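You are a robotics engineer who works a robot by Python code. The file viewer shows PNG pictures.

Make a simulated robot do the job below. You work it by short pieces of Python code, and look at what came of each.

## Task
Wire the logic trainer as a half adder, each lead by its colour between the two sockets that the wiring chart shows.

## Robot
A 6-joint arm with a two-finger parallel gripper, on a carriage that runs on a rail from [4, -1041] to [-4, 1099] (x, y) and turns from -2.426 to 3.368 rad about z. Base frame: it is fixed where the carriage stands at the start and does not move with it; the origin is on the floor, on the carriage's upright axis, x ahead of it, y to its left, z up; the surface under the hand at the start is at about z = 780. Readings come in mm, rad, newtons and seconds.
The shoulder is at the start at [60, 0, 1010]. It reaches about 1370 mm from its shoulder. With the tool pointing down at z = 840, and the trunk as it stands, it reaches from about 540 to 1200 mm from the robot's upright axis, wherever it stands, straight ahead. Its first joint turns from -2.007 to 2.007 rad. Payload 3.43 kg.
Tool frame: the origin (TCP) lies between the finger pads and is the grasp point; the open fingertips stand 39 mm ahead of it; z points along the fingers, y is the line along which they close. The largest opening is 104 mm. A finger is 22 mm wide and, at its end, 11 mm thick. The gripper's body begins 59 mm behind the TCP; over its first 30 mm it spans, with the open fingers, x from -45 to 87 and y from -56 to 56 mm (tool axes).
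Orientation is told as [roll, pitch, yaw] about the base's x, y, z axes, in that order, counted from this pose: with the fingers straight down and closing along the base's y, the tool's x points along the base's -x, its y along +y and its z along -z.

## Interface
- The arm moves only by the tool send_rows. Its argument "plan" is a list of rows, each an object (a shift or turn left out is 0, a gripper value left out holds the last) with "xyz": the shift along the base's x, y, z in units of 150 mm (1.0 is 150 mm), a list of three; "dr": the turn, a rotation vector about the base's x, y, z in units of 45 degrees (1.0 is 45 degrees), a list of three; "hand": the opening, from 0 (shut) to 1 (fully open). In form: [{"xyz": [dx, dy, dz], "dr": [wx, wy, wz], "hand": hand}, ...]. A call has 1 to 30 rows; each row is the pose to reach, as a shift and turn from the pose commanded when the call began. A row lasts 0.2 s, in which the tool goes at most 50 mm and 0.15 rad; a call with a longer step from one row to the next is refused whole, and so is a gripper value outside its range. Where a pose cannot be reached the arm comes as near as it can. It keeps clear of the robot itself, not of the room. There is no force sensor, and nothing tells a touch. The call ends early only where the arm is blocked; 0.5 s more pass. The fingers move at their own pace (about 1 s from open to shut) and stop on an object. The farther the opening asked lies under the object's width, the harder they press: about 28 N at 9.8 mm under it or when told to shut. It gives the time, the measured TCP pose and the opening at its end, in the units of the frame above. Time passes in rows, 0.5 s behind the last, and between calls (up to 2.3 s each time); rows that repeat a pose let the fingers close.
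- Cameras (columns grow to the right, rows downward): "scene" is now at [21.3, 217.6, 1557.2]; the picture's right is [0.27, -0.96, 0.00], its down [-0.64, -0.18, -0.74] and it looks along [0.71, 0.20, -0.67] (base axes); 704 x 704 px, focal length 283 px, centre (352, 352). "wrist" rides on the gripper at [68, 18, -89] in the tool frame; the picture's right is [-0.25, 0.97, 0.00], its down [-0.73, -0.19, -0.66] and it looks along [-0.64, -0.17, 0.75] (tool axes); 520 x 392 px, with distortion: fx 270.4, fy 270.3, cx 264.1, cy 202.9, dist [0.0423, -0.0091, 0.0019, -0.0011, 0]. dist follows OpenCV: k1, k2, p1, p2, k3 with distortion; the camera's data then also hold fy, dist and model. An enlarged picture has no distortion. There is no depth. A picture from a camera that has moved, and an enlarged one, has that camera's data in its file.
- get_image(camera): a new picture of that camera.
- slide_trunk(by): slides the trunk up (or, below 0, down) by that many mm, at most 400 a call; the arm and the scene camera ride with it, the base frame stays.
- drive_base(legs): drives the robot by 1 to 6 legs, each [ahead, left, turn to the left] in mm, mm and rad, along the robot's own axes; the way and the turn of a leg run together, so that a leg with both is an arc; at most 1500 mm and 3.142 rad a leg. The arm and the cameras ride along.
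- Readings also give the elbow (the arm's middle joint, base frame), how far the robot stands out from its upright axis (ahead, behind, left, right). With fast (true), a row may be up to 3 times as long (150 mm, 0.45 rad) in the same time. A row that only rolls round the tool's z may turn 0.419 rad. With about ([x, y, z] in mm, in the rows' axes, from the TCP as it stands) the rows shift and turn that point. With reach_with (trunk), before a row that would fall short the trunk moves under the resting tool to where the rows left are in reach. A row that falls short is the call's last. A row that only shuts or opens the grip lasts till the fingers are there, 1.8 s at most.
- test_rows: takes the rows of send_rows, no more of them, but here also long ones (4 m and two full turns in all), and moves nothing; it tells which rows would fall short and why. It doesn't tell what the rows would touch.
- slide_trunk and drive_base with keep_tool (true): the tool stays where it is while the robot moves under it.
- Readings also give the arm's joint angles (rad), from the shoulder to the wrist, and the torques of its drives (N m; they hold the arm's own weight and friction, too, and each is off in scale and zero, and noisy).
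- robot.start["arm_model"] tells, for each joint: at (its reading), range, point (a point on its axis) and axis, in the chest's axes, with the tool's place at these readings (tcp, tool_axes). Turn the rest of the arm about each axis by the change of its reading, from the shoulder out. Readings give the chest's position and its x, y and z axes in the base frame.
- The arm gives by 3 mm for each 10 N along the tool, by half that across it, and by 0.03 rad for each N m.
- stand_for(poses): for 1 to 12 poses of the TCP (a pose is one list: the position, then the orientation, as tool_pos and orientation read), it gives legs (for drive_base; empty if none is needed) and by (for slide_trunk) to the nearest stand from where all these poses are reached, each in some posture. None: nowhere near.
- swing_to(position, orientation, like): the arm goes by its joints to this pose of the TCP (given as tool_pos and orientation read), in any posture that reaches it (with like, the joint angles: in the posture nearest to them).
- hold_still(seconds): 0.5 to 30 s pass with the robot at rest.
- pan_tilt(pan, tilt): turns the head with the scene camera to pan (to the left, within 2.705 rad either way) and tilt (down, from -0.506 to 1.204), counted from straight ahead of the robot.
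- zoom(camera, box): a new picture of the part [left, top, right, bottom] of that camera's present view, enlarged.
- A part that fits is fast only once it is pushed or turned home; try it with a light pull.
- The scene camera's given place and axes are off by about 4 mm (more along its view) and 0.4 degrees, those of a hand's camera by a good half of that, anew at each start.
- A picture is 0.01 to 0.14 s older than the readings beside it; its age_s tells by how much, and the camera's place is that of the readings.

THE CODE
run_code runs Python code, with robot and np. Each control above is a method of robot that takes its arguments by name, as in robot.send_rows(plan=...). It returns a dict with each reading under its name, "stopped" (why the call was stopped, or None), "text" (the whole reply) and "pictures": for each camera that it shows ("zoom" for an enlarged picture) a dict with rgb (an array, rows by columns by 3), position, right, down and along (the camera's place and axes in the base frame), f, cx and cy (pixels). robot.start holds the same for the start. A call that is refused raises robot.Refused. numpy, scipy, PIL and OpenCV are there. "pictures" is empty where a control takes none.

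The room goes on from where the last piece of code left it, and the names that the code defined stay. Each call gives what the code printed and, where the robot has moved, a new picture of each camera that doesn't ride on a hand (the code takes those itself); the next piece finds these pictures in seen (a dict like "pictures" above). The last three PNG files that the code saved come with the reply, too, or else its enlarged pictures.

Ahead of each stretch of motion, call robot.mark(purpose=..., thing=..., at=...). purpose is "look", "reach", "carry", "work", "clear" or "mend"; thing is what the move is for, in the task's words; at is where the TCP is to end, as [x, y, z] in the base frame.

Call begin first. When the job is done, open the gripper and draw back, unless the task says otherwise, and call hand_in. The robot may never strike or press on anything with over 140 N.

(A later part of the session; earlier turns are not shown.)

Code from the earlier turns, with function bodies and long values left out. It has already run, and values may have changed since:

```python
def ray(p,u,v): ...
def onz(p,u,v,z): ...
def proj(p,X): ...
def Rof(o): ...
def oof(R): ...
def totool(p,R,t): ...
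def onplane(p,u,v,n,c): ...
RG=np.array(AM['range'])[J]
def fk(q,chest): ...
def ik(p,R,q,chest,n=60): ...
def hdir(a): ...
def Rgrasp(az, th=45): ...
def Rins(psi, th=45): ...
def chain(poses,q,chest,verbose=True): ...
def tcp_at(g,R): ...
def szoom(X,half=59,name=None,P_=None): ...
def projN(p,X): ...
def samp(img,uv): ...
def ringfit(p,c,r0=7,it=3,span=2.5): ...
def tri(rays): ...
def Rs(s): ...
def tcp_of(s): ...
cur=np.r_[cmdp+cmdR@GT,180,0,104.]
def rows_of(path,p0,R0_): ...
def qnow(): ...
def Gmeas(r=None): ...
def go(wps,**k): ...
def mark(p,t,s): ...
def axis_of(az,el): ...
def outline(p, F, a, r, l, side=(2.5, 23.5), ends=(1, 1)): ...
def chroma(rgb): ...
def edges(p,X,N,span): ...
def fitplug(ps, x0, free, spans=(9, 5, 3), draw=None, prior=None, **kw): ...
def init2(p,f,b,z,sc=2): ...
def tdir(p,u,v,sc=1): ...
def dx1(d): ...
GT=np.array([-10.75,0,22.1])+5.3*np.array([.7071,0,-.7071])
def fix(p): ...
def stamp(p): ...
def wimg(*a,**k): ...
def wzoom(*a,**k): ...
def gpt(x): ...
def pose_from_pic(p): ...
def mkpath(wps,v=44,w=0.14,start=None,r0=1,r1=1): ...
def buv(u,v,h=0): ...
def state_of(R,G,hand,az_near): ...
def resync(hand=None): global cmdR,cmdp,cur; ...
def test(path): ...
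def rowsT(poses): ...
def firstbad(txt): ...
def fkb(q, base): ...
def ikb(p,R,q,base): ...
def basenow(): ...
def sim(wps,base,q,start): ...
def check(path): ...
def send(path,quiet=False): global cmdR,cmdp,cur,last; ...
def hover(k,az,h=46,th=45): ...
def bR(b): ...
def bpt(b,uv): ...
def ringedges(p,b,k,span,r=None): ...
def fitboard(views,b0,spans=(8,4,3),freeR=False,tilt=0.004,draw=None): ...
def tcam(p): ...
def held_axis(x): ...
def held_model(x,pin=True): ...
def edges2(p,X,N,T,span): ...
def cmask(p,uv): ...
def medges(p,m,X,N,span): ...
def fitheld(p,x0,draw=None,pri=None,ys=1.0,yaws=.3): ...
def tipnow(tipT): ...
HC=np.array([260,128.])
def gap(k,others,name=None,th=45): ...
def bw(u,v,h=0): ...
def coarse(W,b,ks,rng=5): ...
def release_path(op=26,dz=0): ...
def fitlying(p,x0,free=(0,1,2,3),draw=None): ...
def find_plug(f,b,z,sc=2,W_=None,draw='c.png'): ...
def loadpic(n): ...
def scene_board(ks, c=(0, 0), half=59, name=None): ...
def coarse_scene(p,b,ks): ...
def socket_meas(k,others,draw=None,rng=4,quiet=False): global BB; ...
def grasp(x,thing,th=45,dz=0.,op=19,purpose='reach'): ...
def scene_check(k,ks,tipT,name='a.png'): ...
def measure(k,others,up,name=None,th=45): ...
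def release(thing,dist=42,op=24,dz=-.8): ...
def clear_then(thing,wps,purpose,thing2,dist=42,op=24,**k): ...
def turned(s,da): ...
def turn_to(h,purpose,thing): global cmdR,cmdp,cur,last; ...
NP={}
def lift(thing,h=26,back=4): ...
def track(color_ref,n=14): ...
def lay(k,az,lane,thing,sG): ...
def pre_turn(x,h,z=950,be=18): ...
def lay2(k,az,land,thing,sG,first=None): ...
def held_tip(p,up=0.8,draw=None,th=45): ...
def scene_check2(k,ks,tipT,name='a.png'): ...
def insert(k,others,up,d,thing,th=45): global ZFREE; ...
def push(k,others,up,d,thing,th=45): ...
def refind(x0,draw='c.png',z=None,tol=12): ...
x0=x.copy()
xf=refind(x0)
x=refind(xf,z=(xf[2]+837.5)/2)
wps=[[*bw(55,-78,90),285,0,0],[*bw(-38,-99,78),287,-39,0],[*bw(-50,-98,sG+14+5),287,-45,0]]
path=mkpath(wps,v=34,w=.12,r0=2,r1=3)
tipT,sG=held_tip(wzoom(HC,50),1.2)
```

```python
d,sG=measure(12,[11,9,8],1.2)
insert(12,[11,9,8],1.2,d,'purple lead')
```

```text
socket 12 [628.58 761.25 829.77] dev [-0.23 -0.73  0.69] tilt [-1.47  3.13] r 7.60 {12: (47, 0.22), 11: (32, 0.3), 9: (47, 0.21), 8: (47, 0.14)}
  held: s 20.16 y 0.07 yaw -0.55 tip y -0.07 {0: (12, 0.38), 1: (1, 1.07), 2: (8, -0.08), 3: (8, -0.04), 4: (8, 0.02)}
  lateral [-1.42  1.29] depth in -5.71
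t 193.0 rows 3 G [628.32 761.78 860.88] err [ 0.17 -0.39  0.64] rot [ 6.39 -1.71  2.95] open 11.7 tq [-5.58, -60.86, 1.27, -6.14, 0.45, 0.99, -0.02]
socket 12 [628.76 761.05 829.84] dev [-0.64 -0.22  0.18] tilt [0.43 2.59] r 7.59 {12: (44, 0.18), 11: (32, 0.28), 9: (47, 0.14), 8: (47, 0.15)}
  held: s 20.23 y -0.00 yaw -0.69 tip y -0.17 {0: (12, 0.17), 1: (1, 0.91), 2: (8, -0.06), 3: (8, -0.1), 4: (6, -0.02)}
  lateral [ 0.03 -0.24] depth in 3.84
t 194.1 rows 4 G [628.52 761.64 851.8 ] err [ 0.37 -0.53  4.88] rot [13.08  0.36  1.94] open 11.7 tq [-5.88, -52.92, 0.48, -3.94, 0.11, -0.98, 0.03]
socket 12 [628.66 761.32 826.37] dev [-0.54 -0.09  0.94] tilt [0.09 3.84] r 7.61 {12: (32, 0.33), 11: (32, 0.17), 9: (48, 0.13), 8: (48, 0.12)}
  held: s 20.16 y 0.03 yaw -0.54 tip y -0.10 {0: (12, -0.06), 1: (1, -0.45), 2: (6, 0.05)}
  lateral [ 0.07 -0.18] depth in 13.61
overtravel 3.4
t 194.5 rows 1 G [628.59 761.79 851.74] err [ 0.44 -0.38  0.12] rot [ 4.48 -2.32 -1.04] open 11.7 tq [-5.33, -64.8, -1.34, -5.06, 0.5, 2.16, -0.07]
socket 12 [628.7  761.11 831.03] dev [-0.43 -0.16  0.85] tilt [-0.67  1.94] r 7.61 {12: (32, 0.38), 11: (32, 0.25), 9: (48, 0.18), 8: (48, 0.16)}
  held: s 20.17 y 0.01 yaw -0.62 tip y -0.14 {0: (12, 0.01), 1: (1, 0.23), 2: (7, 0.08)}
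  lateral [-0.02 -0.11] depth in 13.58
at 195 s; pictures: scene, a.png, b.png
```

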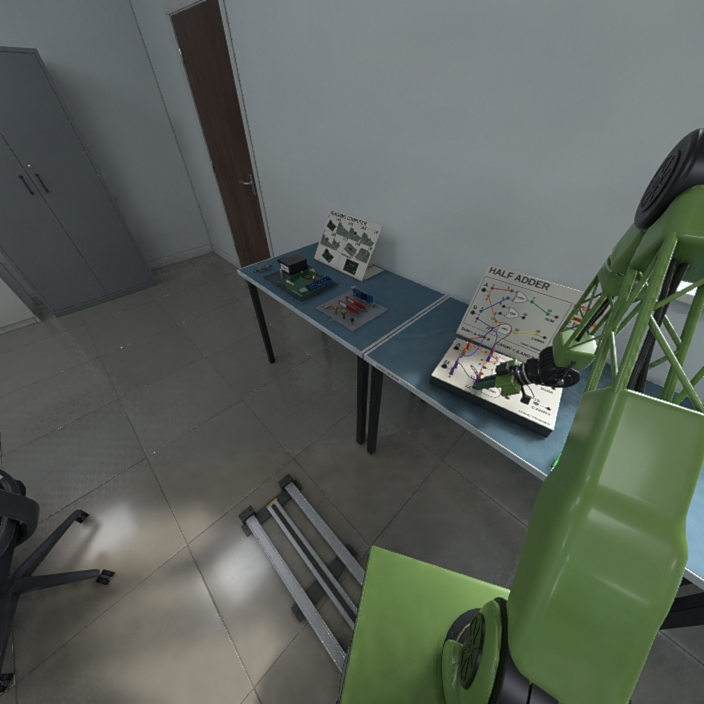

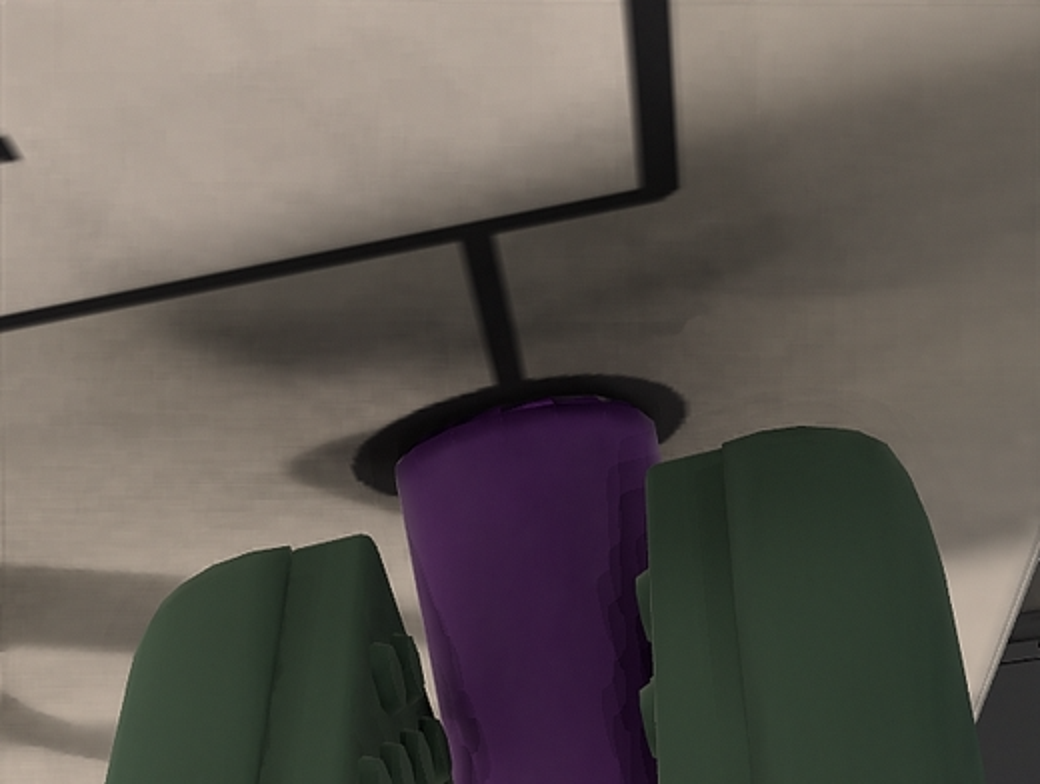

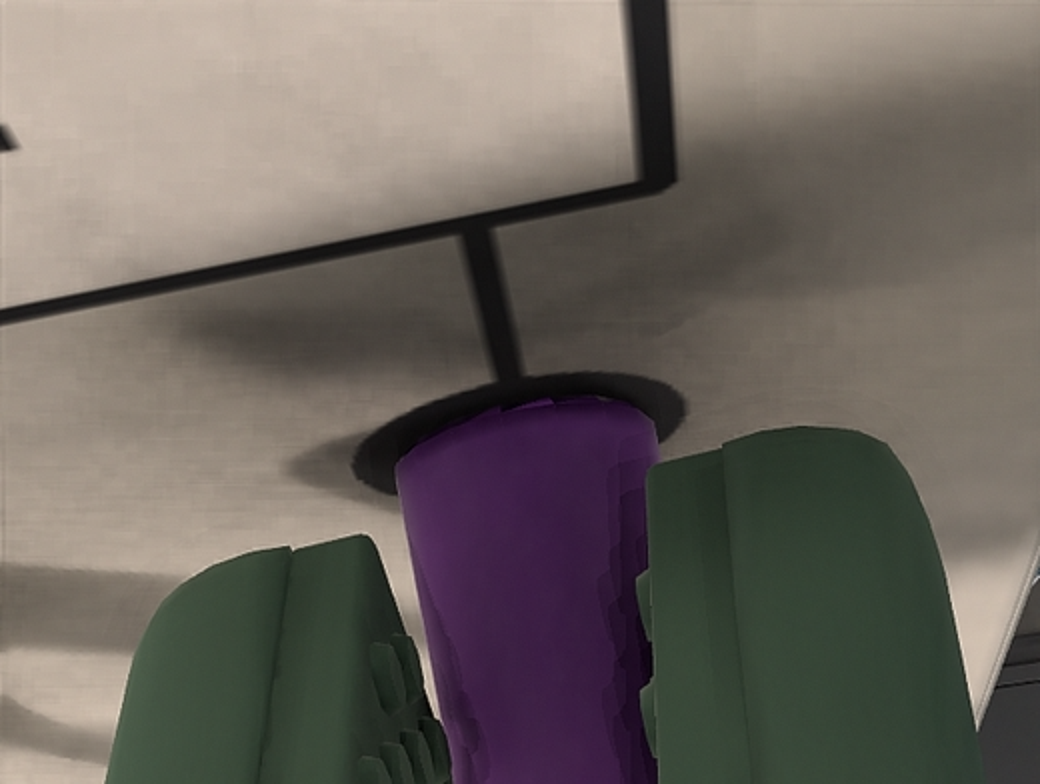

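```python
def seq(wps,base,q,start,pr=True):
    qs=[]
    for s in mkpath(wps,start=np.array(start,float),v=34,w=.12): q,e=ikb(tcp_of(s),Rs(s),q,base); qs.append(q)
    qs=np.array(qs); m=np.minimum(qs-RG[:,0],RG[:,1]-qs).min(0)
    if pr: print('   end',q,'margin',m,'q1 %.2f..%.2f'%(qs[:,0].min(),qs[:,0].max()),'q6min %.2f'%np.abs(qs[:,4]).min(),'step %.2f'%np.abs(np.diff(qs,axis=0)).max(),'n',len(qs))
    return q
base=np.array([-2,400,.27,1009.6])
st_=[930,410,812,302,45,0]; q0=ikb(tcp_of(st_),Rs(st_),np.array([.2,1,1.7,-1,1,-.5]),base)[0]; print(q0)
for az in (150,165,175,185):
    print(7,az); seq([[*bw(220,20,90),240,15,0],[*bw(110,10,110),165,-18,0],[*bw(60,60,80),min(az,160),-42,0],[*bw(50,76,20),az,-45,0]],base,q0,st_)
st_=[760,370,812,285,45,0]; q0=ikb(tcp_of(st_),Rs(st_),np.array([.2,1,1.7,-1,1,-.5]),base)[0]; print(q0)
for az in (140,150,165,175):
    print(13,az); seq([[*bw(220,-90,90),230,15,0],[*bw(110,-110,110),160,-18,0],[*bw(55,-90,80),min(az,155),-42,0],[*bw(50,-80,20),az,-45,0]],base,q0,st_)
for az in (230,245,260):
    print(13,az); seq([[*bw(220,-110,90),275,15,0],[*bw(110,-120,110),265,-18,0],[*bw(55,-90,80),max(az,255),-42,0],[*bw(50,-80,20),az,-45,0]],base,q0,st_)
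```

```text
[ 0.11  0.93  1.82 -1.54  0.71 -0.58]
7 150
   end [-0.26  0.83  2.03 -1.79  0.68  2.75] margin [1.69 0.91 0.47 1.07 1.19 0.26] q1 -0.26..0.10 q6min 0.26 step 0.49 n 30
7 165
   end [-0.22  0.82  2.11 -2.19  0.64  2.89] margin [1.73 0.92 0.45 0.67 1.19 0.11] q1 -0.23..0.10 q6min 0.26 step 0.58 n 29
7 175
   end [-0.19  0.81  2.15 -2.47  0.63  2.98] margin [1.73 0.92 0.42 0.39 1.19 0.03] q1 -0.22..0.10 q6min 0.26 step 0.58 n 30
7 185
   end [-0.15  0.8   2.17 -2.74  0.63  3.05] margin [ 1.73  0.92  0.39  0.12  1.19 -0.05] q1 -0.22..0.10 q6min 0.26 step 0.58 n 31
[ 0.11  0.85  2.12 -1.51  0.78 -0.23]
13 140
   end [-0.37  0.78  2.29 -1.73  0.77  3.04] margin [ 1.58  0.83  0.23  1.13  1.24 -0.04] q1 -0.37..0.10 q6min 0.17 step 0.58 n 28
13 150
   end [-0.36  0.78  2.35 -1.98  0.78  3.12] margin [ 1.6   0.83  0.21  0.89  1.23 -0.12] q1 -0.36..0.10 q6min 0.19 step 0.61 n 28
13 165
   end [-0.31  0.77  2.43 -2.34  0.83  3.2 ] margin [ 1.62  0.83  0.14  0.52  1.18 -0.2 ] q1 -0.33..0.10 q6min 0.19 step 0.69 n 27
13 175
   end [-0.27  0.77  2.47 -2.57  0.87  3.22] margin [ 1.62  0.83  0.09  0.3   1.14 -0.22] q1 -0.33..0.10 q6min 0.19 step 0.63 n 29
13 230
   end [ 0.03  0.77  2.47  2.56  0.87 -3.22] margin [ 1.84  0.84  0.1   0.31  1.14 -0.22] q1 0.03..0.12 q6min 0.36 step 0.33 n 20
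13 245
   end [ 0.09  0.77  2.4   2.21  0.8  -3.18] margin [ 1.84  0.84  0.16  0.65  1.2  -0.18] q1 0.06..0.12 q6min 0.36 step 0.33 n 18
13 260
   end [ 0.13  0.78  2.32  1.84  0.77 -3.08] margin [ 1.83  0.84  0.24  1.02  1.24 -0.08] q1 0.06..0.13 q6min 0.35 step 0.33 n 18
at 195 s; pictures: none, as the robot has not moved
```

```python
print('board corner',bw(186,-122),bw(186,122))
for dz in (-200,-300):
    print('TRUNK',dz)
    base=np.array([-2,400,.27,1009.6+dz])
    st_=[580,475,786,182,45,0]; q0=ikb(tcp_of(st_),Rs(st_),np.array([.2,.7,1.9,0,1.3,0]),base)[0]; print('green pick',q0)
    q1_=seq([[620,475,900,176,24,0],[740,460,1030,150,-6,0],[840,440,1075,126,-42,0],[*bw(130,48,20),120,-45,0]],base,q0,st_)
    st2=[915,395,786,298,45,0]; q2_=seq([[*bw(140,30,130),150,-15,0],[*bw(250,50,110),230,20,0],st2],base,q1_,[*bw(130,48,20),120,-45,0])
    for az in (170,180,188):
        print(7,az); seq([[*bw(240,20,90),245,15,0],[*bw(110,0,110),175,-18,0],[*bw(58,55,80),min(az,172),-42,0],[*bw(50,76,20),az,-45,0]],base,q2_,st2)
    st3=[790,370,786,288,45,0]; q3_=ikb(tcp_of(st3),Rs(st3),q2_,base)[0]
    for az in (155,165,175):
        print(13,az); seq([[*bw(230,-100,90),235,15,0],[*bw(110,-125,110),170,-18,0],[*bw(55,-95,80),min(az,160),-42,0],[*bw(50,-80,20),az,-45,0]],base,q3_,st3)
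```

```text
board corner [648.63 524.43 830.3 ] [888.61 568.54 830.3 ]
TRUNK -200
green pick [0.18 0.62 2.05 0.04 1.25 0.03]
   end [-0.2   0.61  1.88 -1.06  0.95  2.3 ] margin [1.75 0.6  0.51 1.81 0.77 0.7 ] q1 -0.20..0.20 q6min 0.82 step 0.17 n 26
   end [ 0.12  0.71  1.8  -1.25  0.78 -0.9 ] margin [1.76 0.72 0.67 1.62 0.71 0.77] q1 -0.19..0.12 q6min 0.74 step 0.23 n 31
7 170
   end [-0.21  0.54  2.06 -1.83  0.46  2.35] margin [1.75 0.67 0.51 1.03 0.92 0.65] q1 -0.21..0.11 q6min 0.38 step 0.46 n 27
7 180
   end [-0.17  0.52  2.09 -2.16  0.37  2.51] margin [1.76 0.68 0.47 0.71 0.92 0.49] q1 -0.19..0.11 q6min 0.36 step 0.48 n 27
7 188
   end [-0.13  0.51  2.11 -2.5   0.31  2.71] margin [1.77 0.68 0.45 0.37 0.91 0.29] q1 -0.19..0.11 q6min 0.31 step 0.45 n 28
13 155
   end [-0.34  0.44  2.3  -1.65  0.66  2.55] margin [1.61 0.54 0.27 1.22 0.99 0.45] q1 -0.35..0.11 q6min 0.45 step 0.38 n 27
13 165
   end [-0.31  0.42  2.35 -1.9   0.59  2.63] margin [1.63 0.53 0.22 0.97 0.99 0.37] q1 -0.32..0.11 q6min 0.43 step 0.40 n 27
13 175
   end [-0.27  0.4   2.39 -2.19  0.54  2.74] margin [1.64 0.54 0.18 0.67 0.99 0.27] q1 -0.31..0.11 q6min 0.43 step 0.41 n 27
TRUNK -300
green pick [0.18 0.5  1.99 0.04 1.44 0.04]
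   end [-0.2   0.51  1.81 -0.96  1.04  2.13] margin [1.75 0.56 0.58 1.9  0.58 0.88] q1 -0.20..0.20 q6min 1.00 step 0.14 n 26
   end [ 0.12  0.61  1.74 -1.1   0.84 -1.11] margin [1.76 0.66 0.76 1.76 0.53 0.95] q1 -0.19..0.12 q6min 0.84 step 0.20 n 31
7 170
   end [-0.21  0.42  1.98 -1.43  0.45  1.91] margin [1.75 0.6  0.59 1.43 0.74 1.09] q1 -0.21..0.11 q6min 0.45 step 0.33 n 27
7 180
   end [-0.17  0.41  2.01 -1.61  0.31  1.94] margin [1.76 0.6  0.55 1.25 0.74 1.07] q1 -0.19..0.11 q6min 0.31 step 0.33 n 27
7 188
   end [-0.13  0.4   2.03 -1.85  0.19  2.04] margin [1.77 0.6  0.54 1.01 0.74 0.96] q1 -0.19..0.11 q6min 0.19 step 0.36 n 28
13 155
   end [-0.34  0.3   2.21 -1.36  0.68  2.19] margin [1.61 0.44 0.36 1.5  0.8  0.81] q1 -0.35..0.11 q6min 0.63 step 0.30 n 27
13 165
   end [-0.31  0.28  2.26 -1.53  0.56  2.2 ] margin [1.63 0.44 0.31 1.33 0.8  0.8 ] q1 -0.32..0.11 q6min 0.56 step 0.31 n 27
13 175
   end [-0.27  0.25  2.29 -1.76  0.44  2.25] margin [1.64 0.44 0.27 1.1  0.8  0.75] q1 -0.31..0.11 q6min 0.44 step 0.32 n 27
at 195 s; pictures: none, as the robot has not moved
```

```python
x=NP['green'].copy(); x[3]=182
pt_=turned([*gpt(x)[:2],1065,x[3],45,26],basenow()[2]-0.25); print(pt_)
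clear_then('purple lead',[[*bw(30,-120,120),255,-12,26],pt_],'clear','',w=.125)
szoom(bw(-30,0,30),59,'a.png')
turn_to(0.25,'reach','green lead')
t=cur.copy(); t[2]-=220; mark('reach','green lead',t); z0=basenow()[3]
last=robot.slide_trunk(by=-220); assert not last['stopped'],last['text']
cur[2]+=basenow()[3]-z0; cmdp=tcp_of(cur); print(basenow(),cur,Gmeas()-cur[:3])
W=wimg('b.png'); x=refind(x)
```

```text
[ 537.71  632.07 1065.    197.87   45.     26.  ]
{'n': 22, 'margin': array([1.63, 0.79, 0.3 , 1.49, 0.61, 0.09]), 'q1': (np.float64(0.1), np.float64(0.32)), 'q6': np.float64(0.31), 'step': array([0.03, 0.06, 0.03, 0.35, 0.12, 0.45])}
t 199.9 rows 22 G [ 537.93  633.71 1066.04] err [0.22 1.64 1.04] rot [-0.98 -3.89  1.15] open 25.6 tq [-7.25, -52.54, 0.07, -12.22, 0.72, 1.19, -0.04]
t 201.3 base [  -1.8   399.8     0.26 1009.6 ] G [ 580.22  479.05 1065.    182.34   45.     26.  ] err [1.36 0.34 1.23] rot [ 0.22 -5.39 -0.76] open 25.6
[ -2.2  402.3    0.26 792.4 ] [580.22 479.05 847.8  182.34  45.    26.  ] [ 0.86 -0.58 -1.67]
plug [559.75 475.24 787.83 179.42   0.     6.    26.  ] res 0.19 n 40 uv [ 218.31 -218.31  -42.47]
at 204 s; pictures: scene, a.png, b.png, c.png
```

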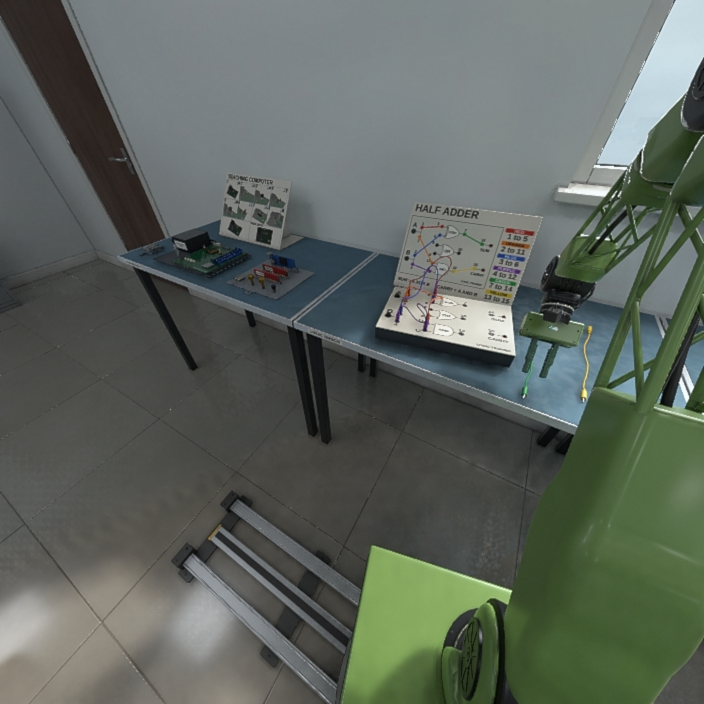

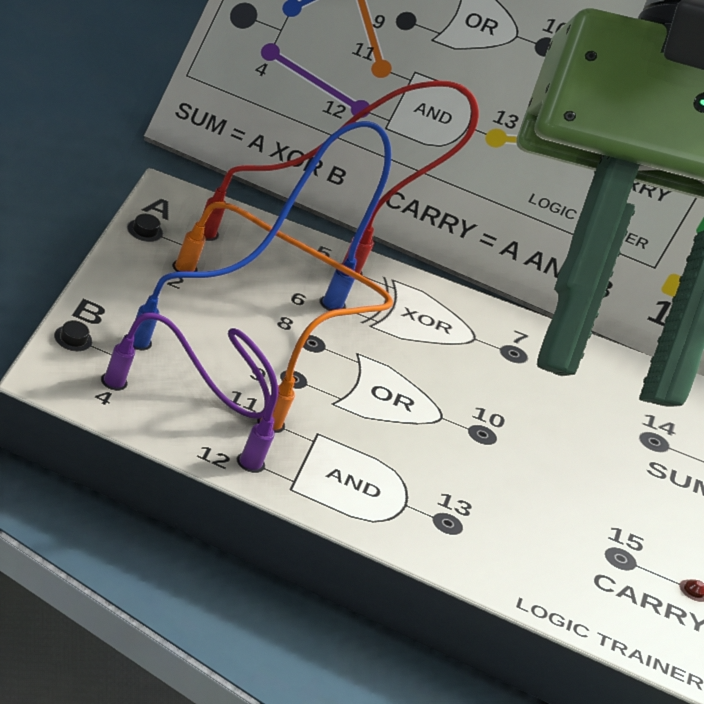

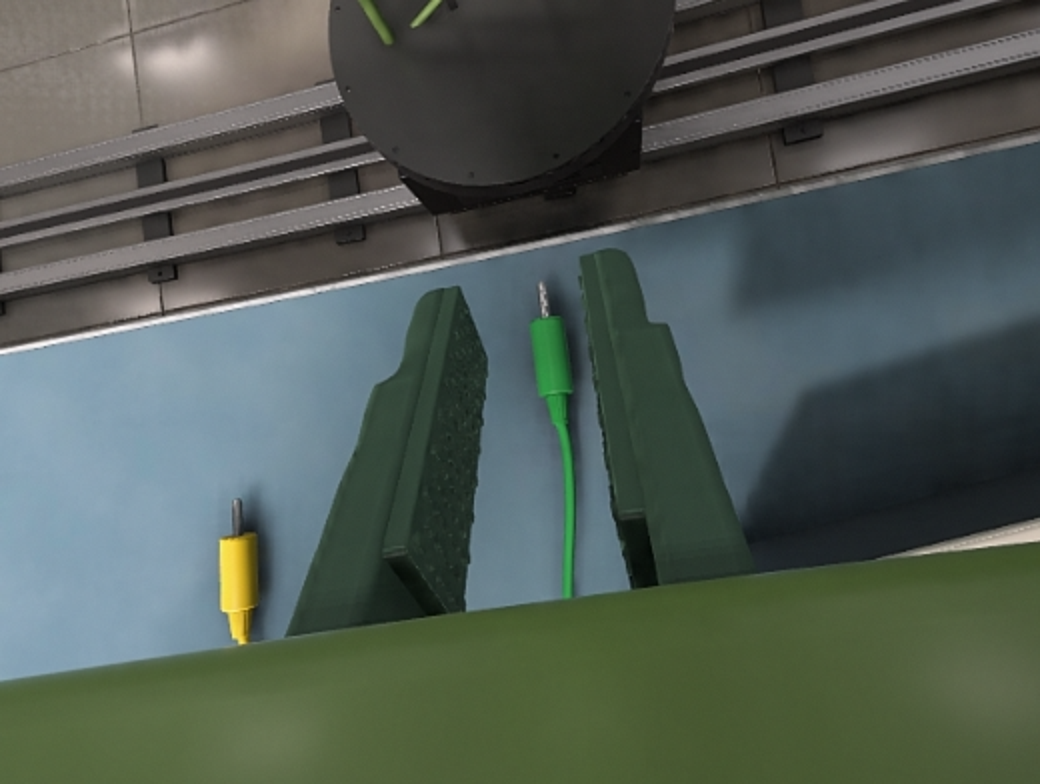

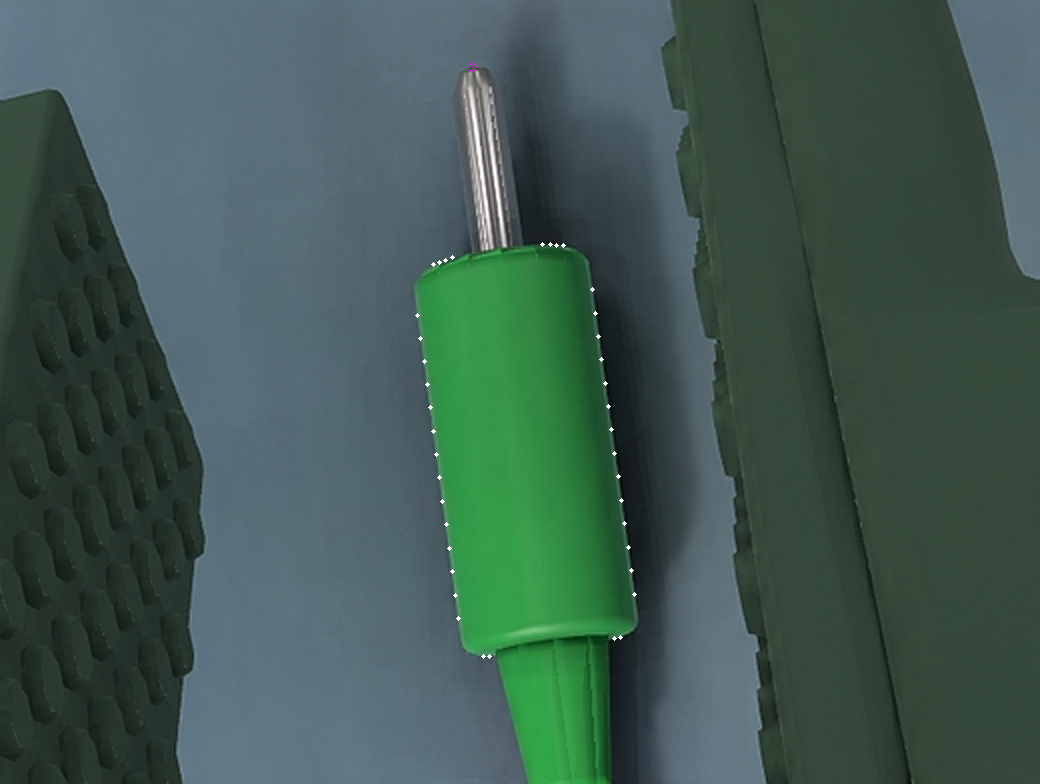

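```python
x=refind(x,draw=None)
tgt=[*(gpt(x)+[0,0,20]),x[3],45,25]
mark('reach','green lead',tgt); go([tgt],v=25,r0=1,r1=1)
x=refind(x); print(basenow()); szoom([640,510,830],36,'a.png')
R=Rof(last['orientation'])
for c in ([-18,56,-59],[-18,56,-70],[-45,22,-59]): print(gpt(x)+[0,0,-1]+R@(np.array(c)-GT))
```

```text
plug [559.76 475.25 787.91 179.38   0.     6.    26.  ] res 0.20 n 40 uv [ 218.3  -218.3   -42.39]
t 205.5 rows 3 G [581.62 474.66 807.05] err [ 1.36 -0.37 -0.85] rot [-0.02 -2.4   2.84] open 25.6 tq [-4.93, -55.27, 0.38, -12.02, 0.71, 1.25, 0.15]
plug [559.64 475.6  788.34 179.41   0.     6.    26.  ] res 0.20 n 40 uv [ 217.94 -218.35  -41.96]
[ -2.2  402.3    0.26 792.4 ]
[642.95 530.89 834.41]
[650.7  530.82 842.2 ]
[661.81 496.73 815.36]
at 205 s; pictures: scene, c.png, a.png
```

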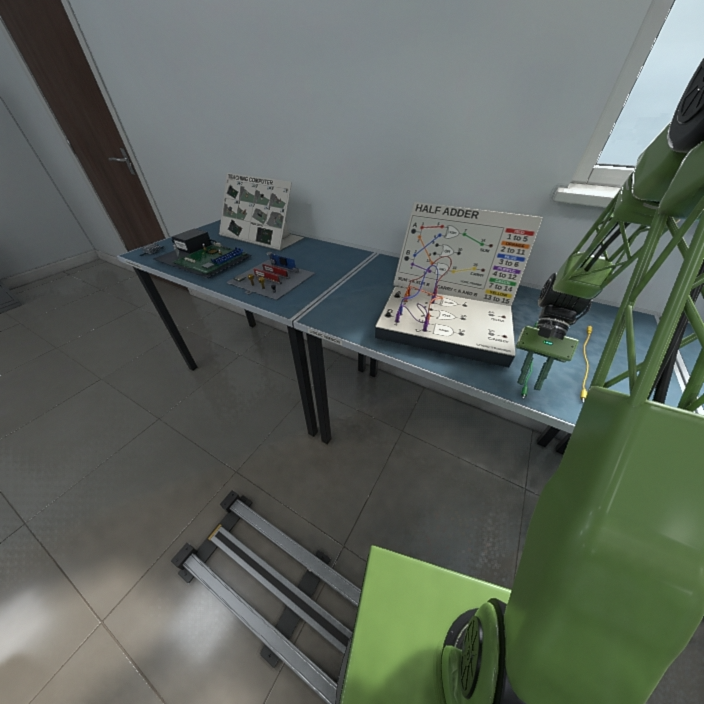

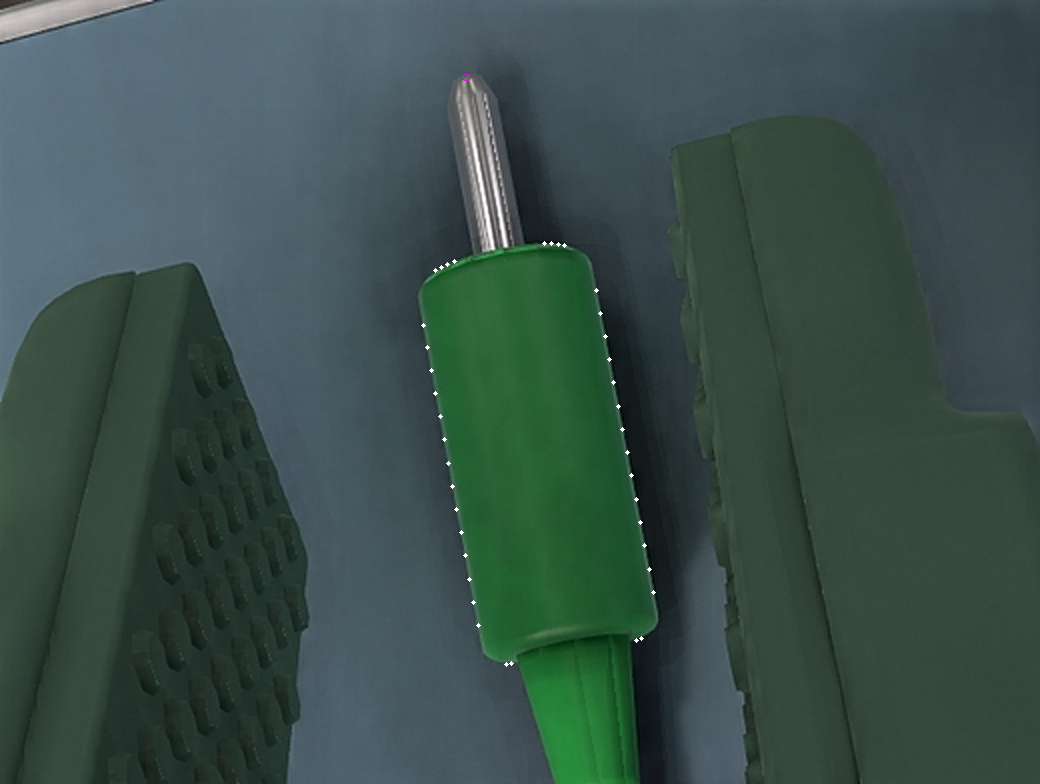

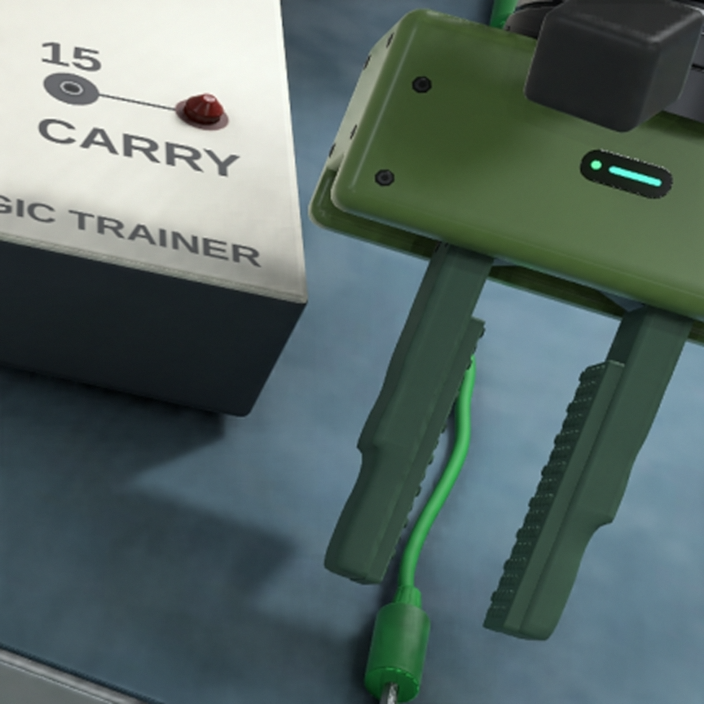

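```python
x=refind(x,z=787.4,draw=None); GS=20.7
grasp(x,'green lead',dz=-1.5); tipT,sG=lift('green lead',back=0)
print(basenow())
```

```text
plug [559.4  475.48 787.4  179.44   0.     6.07  26.  ] res 0.06 n 40 uv [ 218.01 -218.61  -42.9 ]
t 206.9 rows 5 G [582.41 475.75 785.31] err [ 2.31  0.47 -0.59] rot [ 5.64 -7.43  3.19] open 11.4 tq [-5.14, -45.71, 0.18, -8.22, 0.82, -1.48, 0.25]
t 207.9 rows 3 G [580.44 474.59 810.04] err [ 0.34 -0.69 -1.86] rot [ 1.39 -3.41  1.42] open 11.4 tq [-5.47, -52.25, -0.65, -10.45, 0.73, 1.06, -0.02]
  held: s 20.92 y 0.27 yaw -0.36 tip y 0.19 {0: (12, 0.27), 1: (4, 1.17), 2: (8, 0.02), 3: (8, 0.11), 4: (8, 0.07)}
[ -2.3  402.3    0.26 792.3 ]
at 208 s; pictures: scene, a.png
```

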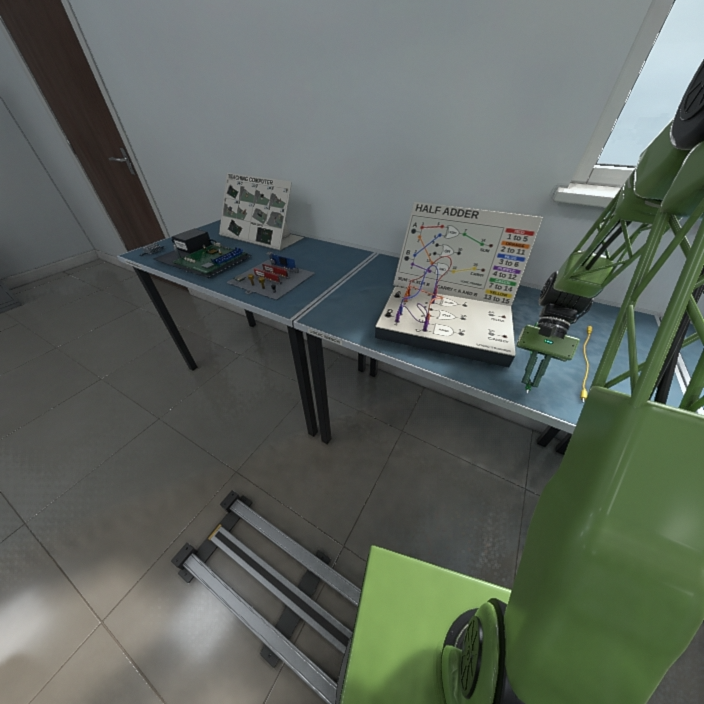

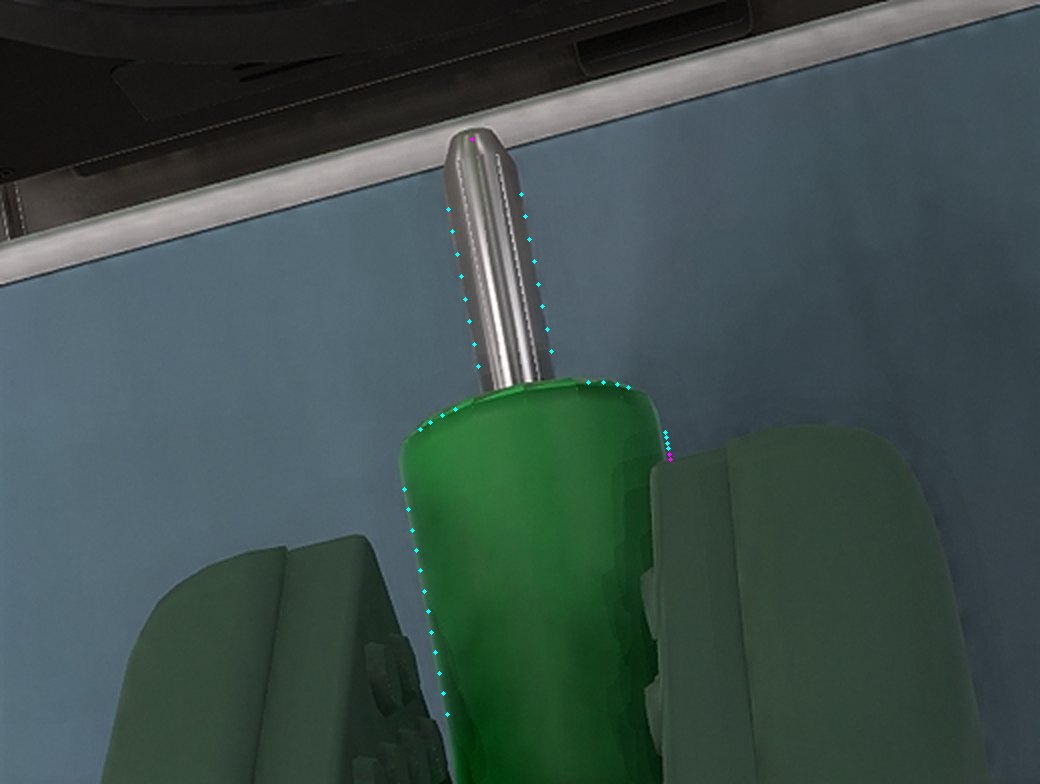

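```python
s=cur.copy()
wps=[[625,473,905,176,24,0],[770,460,1010,152,-10,0],[912,412,1056,124,-44,0]]
path=mkpath(wps,v=36,w=.12,r0=2,r1=5); print(check(path))
mark('carry','green lead',wps[-1]); send(path)
szoom([900,430,900],90,'a.png');
```

```text
{'n': 20, 'margin': array([1.77, 0.62, 0.54, 1.96, 0.69, 1.35]), 'q1': (np.float64(0.08), np.float64(0.19)), 'q6': np.float64(0.81), 'step': array([0.01, 0.06, 0.03, 0.13, 0.05, 0.16])}
t 212.3 rows 20 G [ 913.53  412.26 1054.63] err [ 1.53  0.26 -1.37] rot [0.4  2.88 0.3 ] open 11.4 tq [-5.01, -55.35, -0.01, -16.11, -0.48, 0.07, 0.11]
at 213 s; pictures: scene, a.png
```

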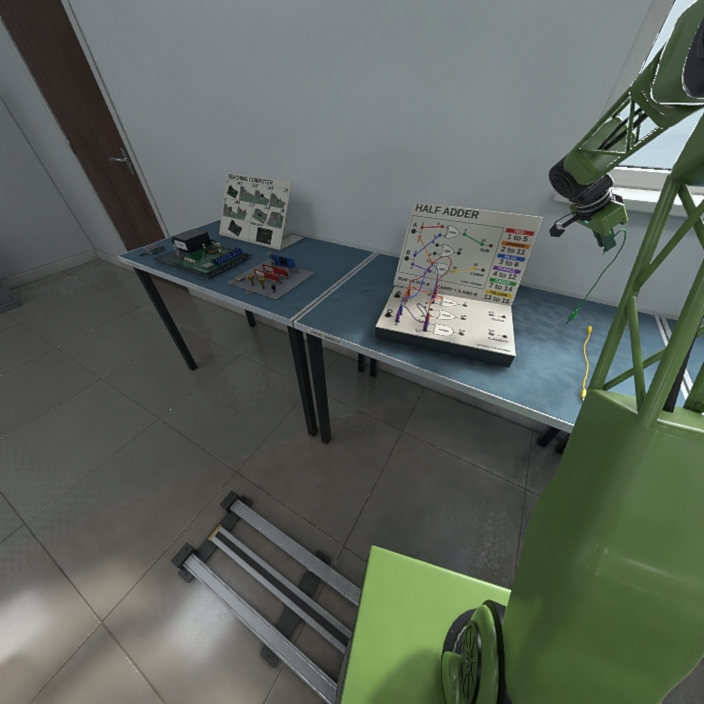

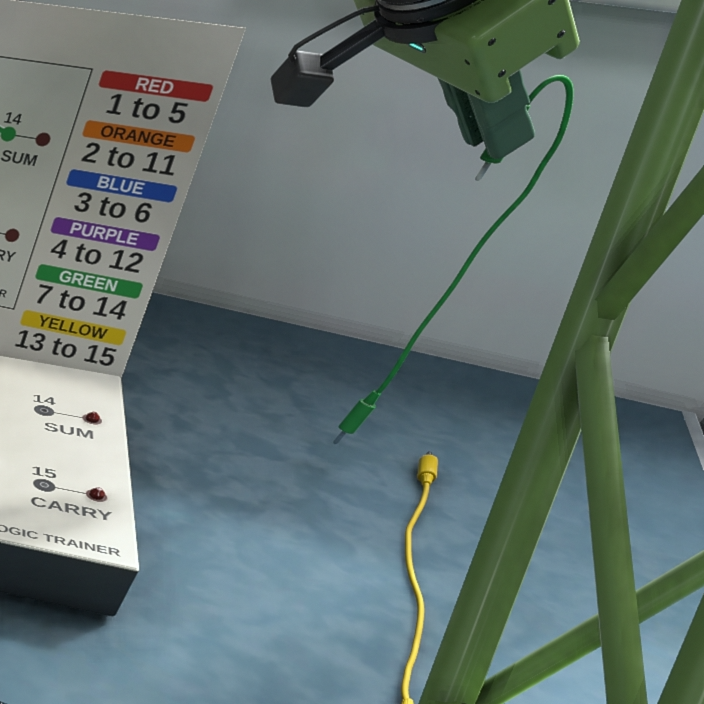

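```python
wps=[[905,418,1034,124,-45,0],[846,530,940,126,-45,0],[*(bw(130,48,sG+14+5)+[-1,0,1]),127,-45,0]]
path=mkpath(wps,v=30,r0=3,r1=4); print(check(path))
mark('carry','green lead',wps[-1]); send(path)
d,sG=measure(14,[15,7],1.7,'b.png'); szoom(bw(160,40,0),100,'c.png'); W=wimg('a.png')
```

```text
{'n': 14, 'margin': array([1.74, 0.77, 0.66, 1.76, 1.07, 0.79]), 'q1': (np.float64(-0.21), np.float64(0.08)), 'q6': np.float64(0.89), 'step': array([0.03, 0.01, 0.04, 0.03, 0.01, 0.06])}
Traceback (most recent call last):
  File "code85", line 4, in <module>
    mark('carry','green lead',wps[-1]); send(path)
                                        ~~~~^^^^^^
  File "code21", line 16, in send
    t=robot.test_rows(plan=rows)['text']; assert 'every row is in reach' in t,t
                                                 ^^^^^^^^^^^^^^^^^^^^^^^^^^^^
AssertionError: would fall short: row 13, 14 (row 13: the arm would meet the robot's body; short by 5.0 mm and 0.0 rad; the last pose is in reach with the trunk moved by 150.0 mm; with reach_with the robot looks for a place from which the rows are in reach)
at 213 s; pictures: scene
```

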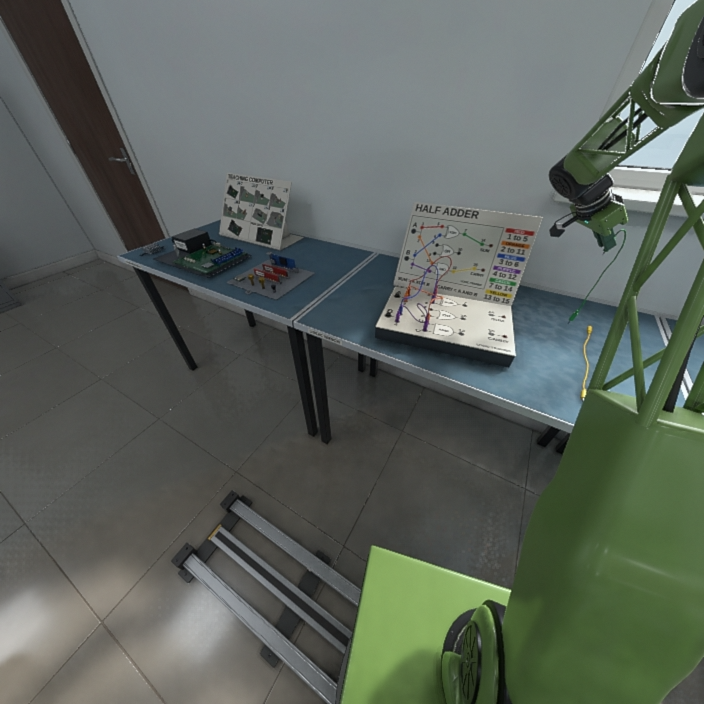

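```python
b=basenow()
for q2,q4 in ((0.4,2.3),(0.5,2.05),(0.6,1.85),(0.75,1.8)):
    for sg,q1s in ((-1,np.arange(-.1,-.5,-.02)),(1,np.arange(.1,.5,.02))):
        poses=[fkb(np.array([q1,q2,q4,-1.1,.9,2.1]),b) for q1 in q1s]
        txt=robot.test_rows(plan=rowsT(poses))['text']; i=firstbad(txt)
        print(q2,q4,sg,None if i is None else (round(q1s[i-1],2),txt[txt.find('('):][:70]))
```

```text
0.4 2.3 -1 (np.float64(-0.22), "(row 7: the arm would meet the robot's body; short by 12.0 mm and 0.01")
0.4 2.3 1 (np.float64(0.22), "(row 7: the arm would meet the robot's body; short by 7.0 mm and 0.017")
0.5 2.05 -1 (np.float64(-0.22), "(row 7: the arm would meet the robot's body; short by 13.0 mm and 0.01")
0.5 2.05 1 (np.float64(0.22), "(row 7: the arm would meet the robot's body; short by 9.0 mm and 0.017")
0.6 1.85 -1 (np.float64(-0.22), "(row 7: the arm would meet the robot's body; short by 15.0 mm and 0.01")
0.6 1.85 1 (np.float64(0.22), "(row 7: the arm would meet the robot's body; short by 11.0 mm and 0.01")
0.75 1.8 -1 (np.float64(-0.22), "(row 7: the arm would meet the robot's body; short by 15.0 mm and 0.01")
0.75 1.8 1 (np.float64(0.22), "(row 7: the arm would meet the robot's body; short by 11.0 mm and 0.01")
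at 214 s; pictures: scene
```

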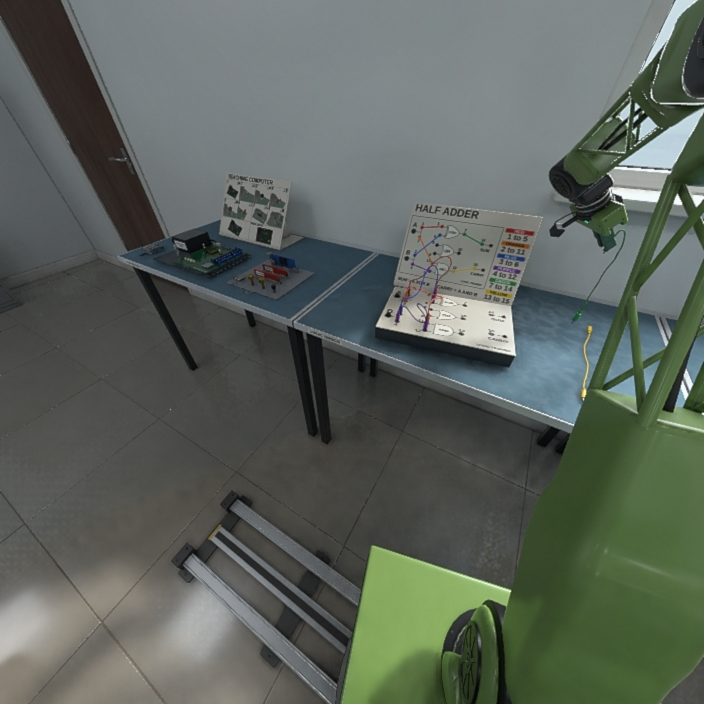

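```python
robot.mark(purpose='carry',thing='green lead',at=[float(v) for v in cmdp])
last=robot.drive_base(legs=[[0,0,0.055]],keep_tool=True); assert not last['stopped']; resync(); print(cur,basenow())
wps=[[905,418,1034,124,-45,0],[846,530,940,126,-45,0],[*bw(130,48,sG+14+6),127,-45,0]]
path=mkpath(wps,v=30,r0=3,r1=4); print(check(path))
mark('carry','green lead',wps[-1]); send(path)
d,sG=measure(14,[15,7],1.7,'b.png'); szoom(bw(160,40,0),100,'c.png'); W=wimg('a.png')
```

```text
[ 912.75  412.24 1054.21  124.22  -44.46    0.  ] [ -2.2  402.3    0.31 792.4 ]
{'n': 14, 'margin': array([1.8 , 0.77, 0.66, 1.76, 1.08, 0.79]), 'q1': (np.float64(-0.15), np.float64(0.14)), 'q6': np.float64(0.89), 'step': array([0.03, 0.01, 0.04, 0.02, 0.01, 0.06])}
t 218.6 rows 14 G [806.47 611.8  872.01] err [0.77 1.56 0.79] rot [ 3.14  1.48 -0.27] open 11.4 tq [-3.44, -54.71, -1.73, -14.9, 0.0, 0.63, -0.01]
socket 14 [774.79 663.53 861.41] dev [-30.14  54.85  31.91] tilt [-0.  0.] r 7.60 {14: (1, 0.0)}
  held: s 20.73 y 0.26 yaw -0.45 tip y 0.15 {0: (12, 0.12), 1: (4, 0.9), 2: (8, -0.1), 3: (8, 0.02), 4: (8, 0.0)}
  lateral [-29.96  51.73] depth in 24.92
at 219 s; pictures: scene, b.png, c.png, a.png
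```

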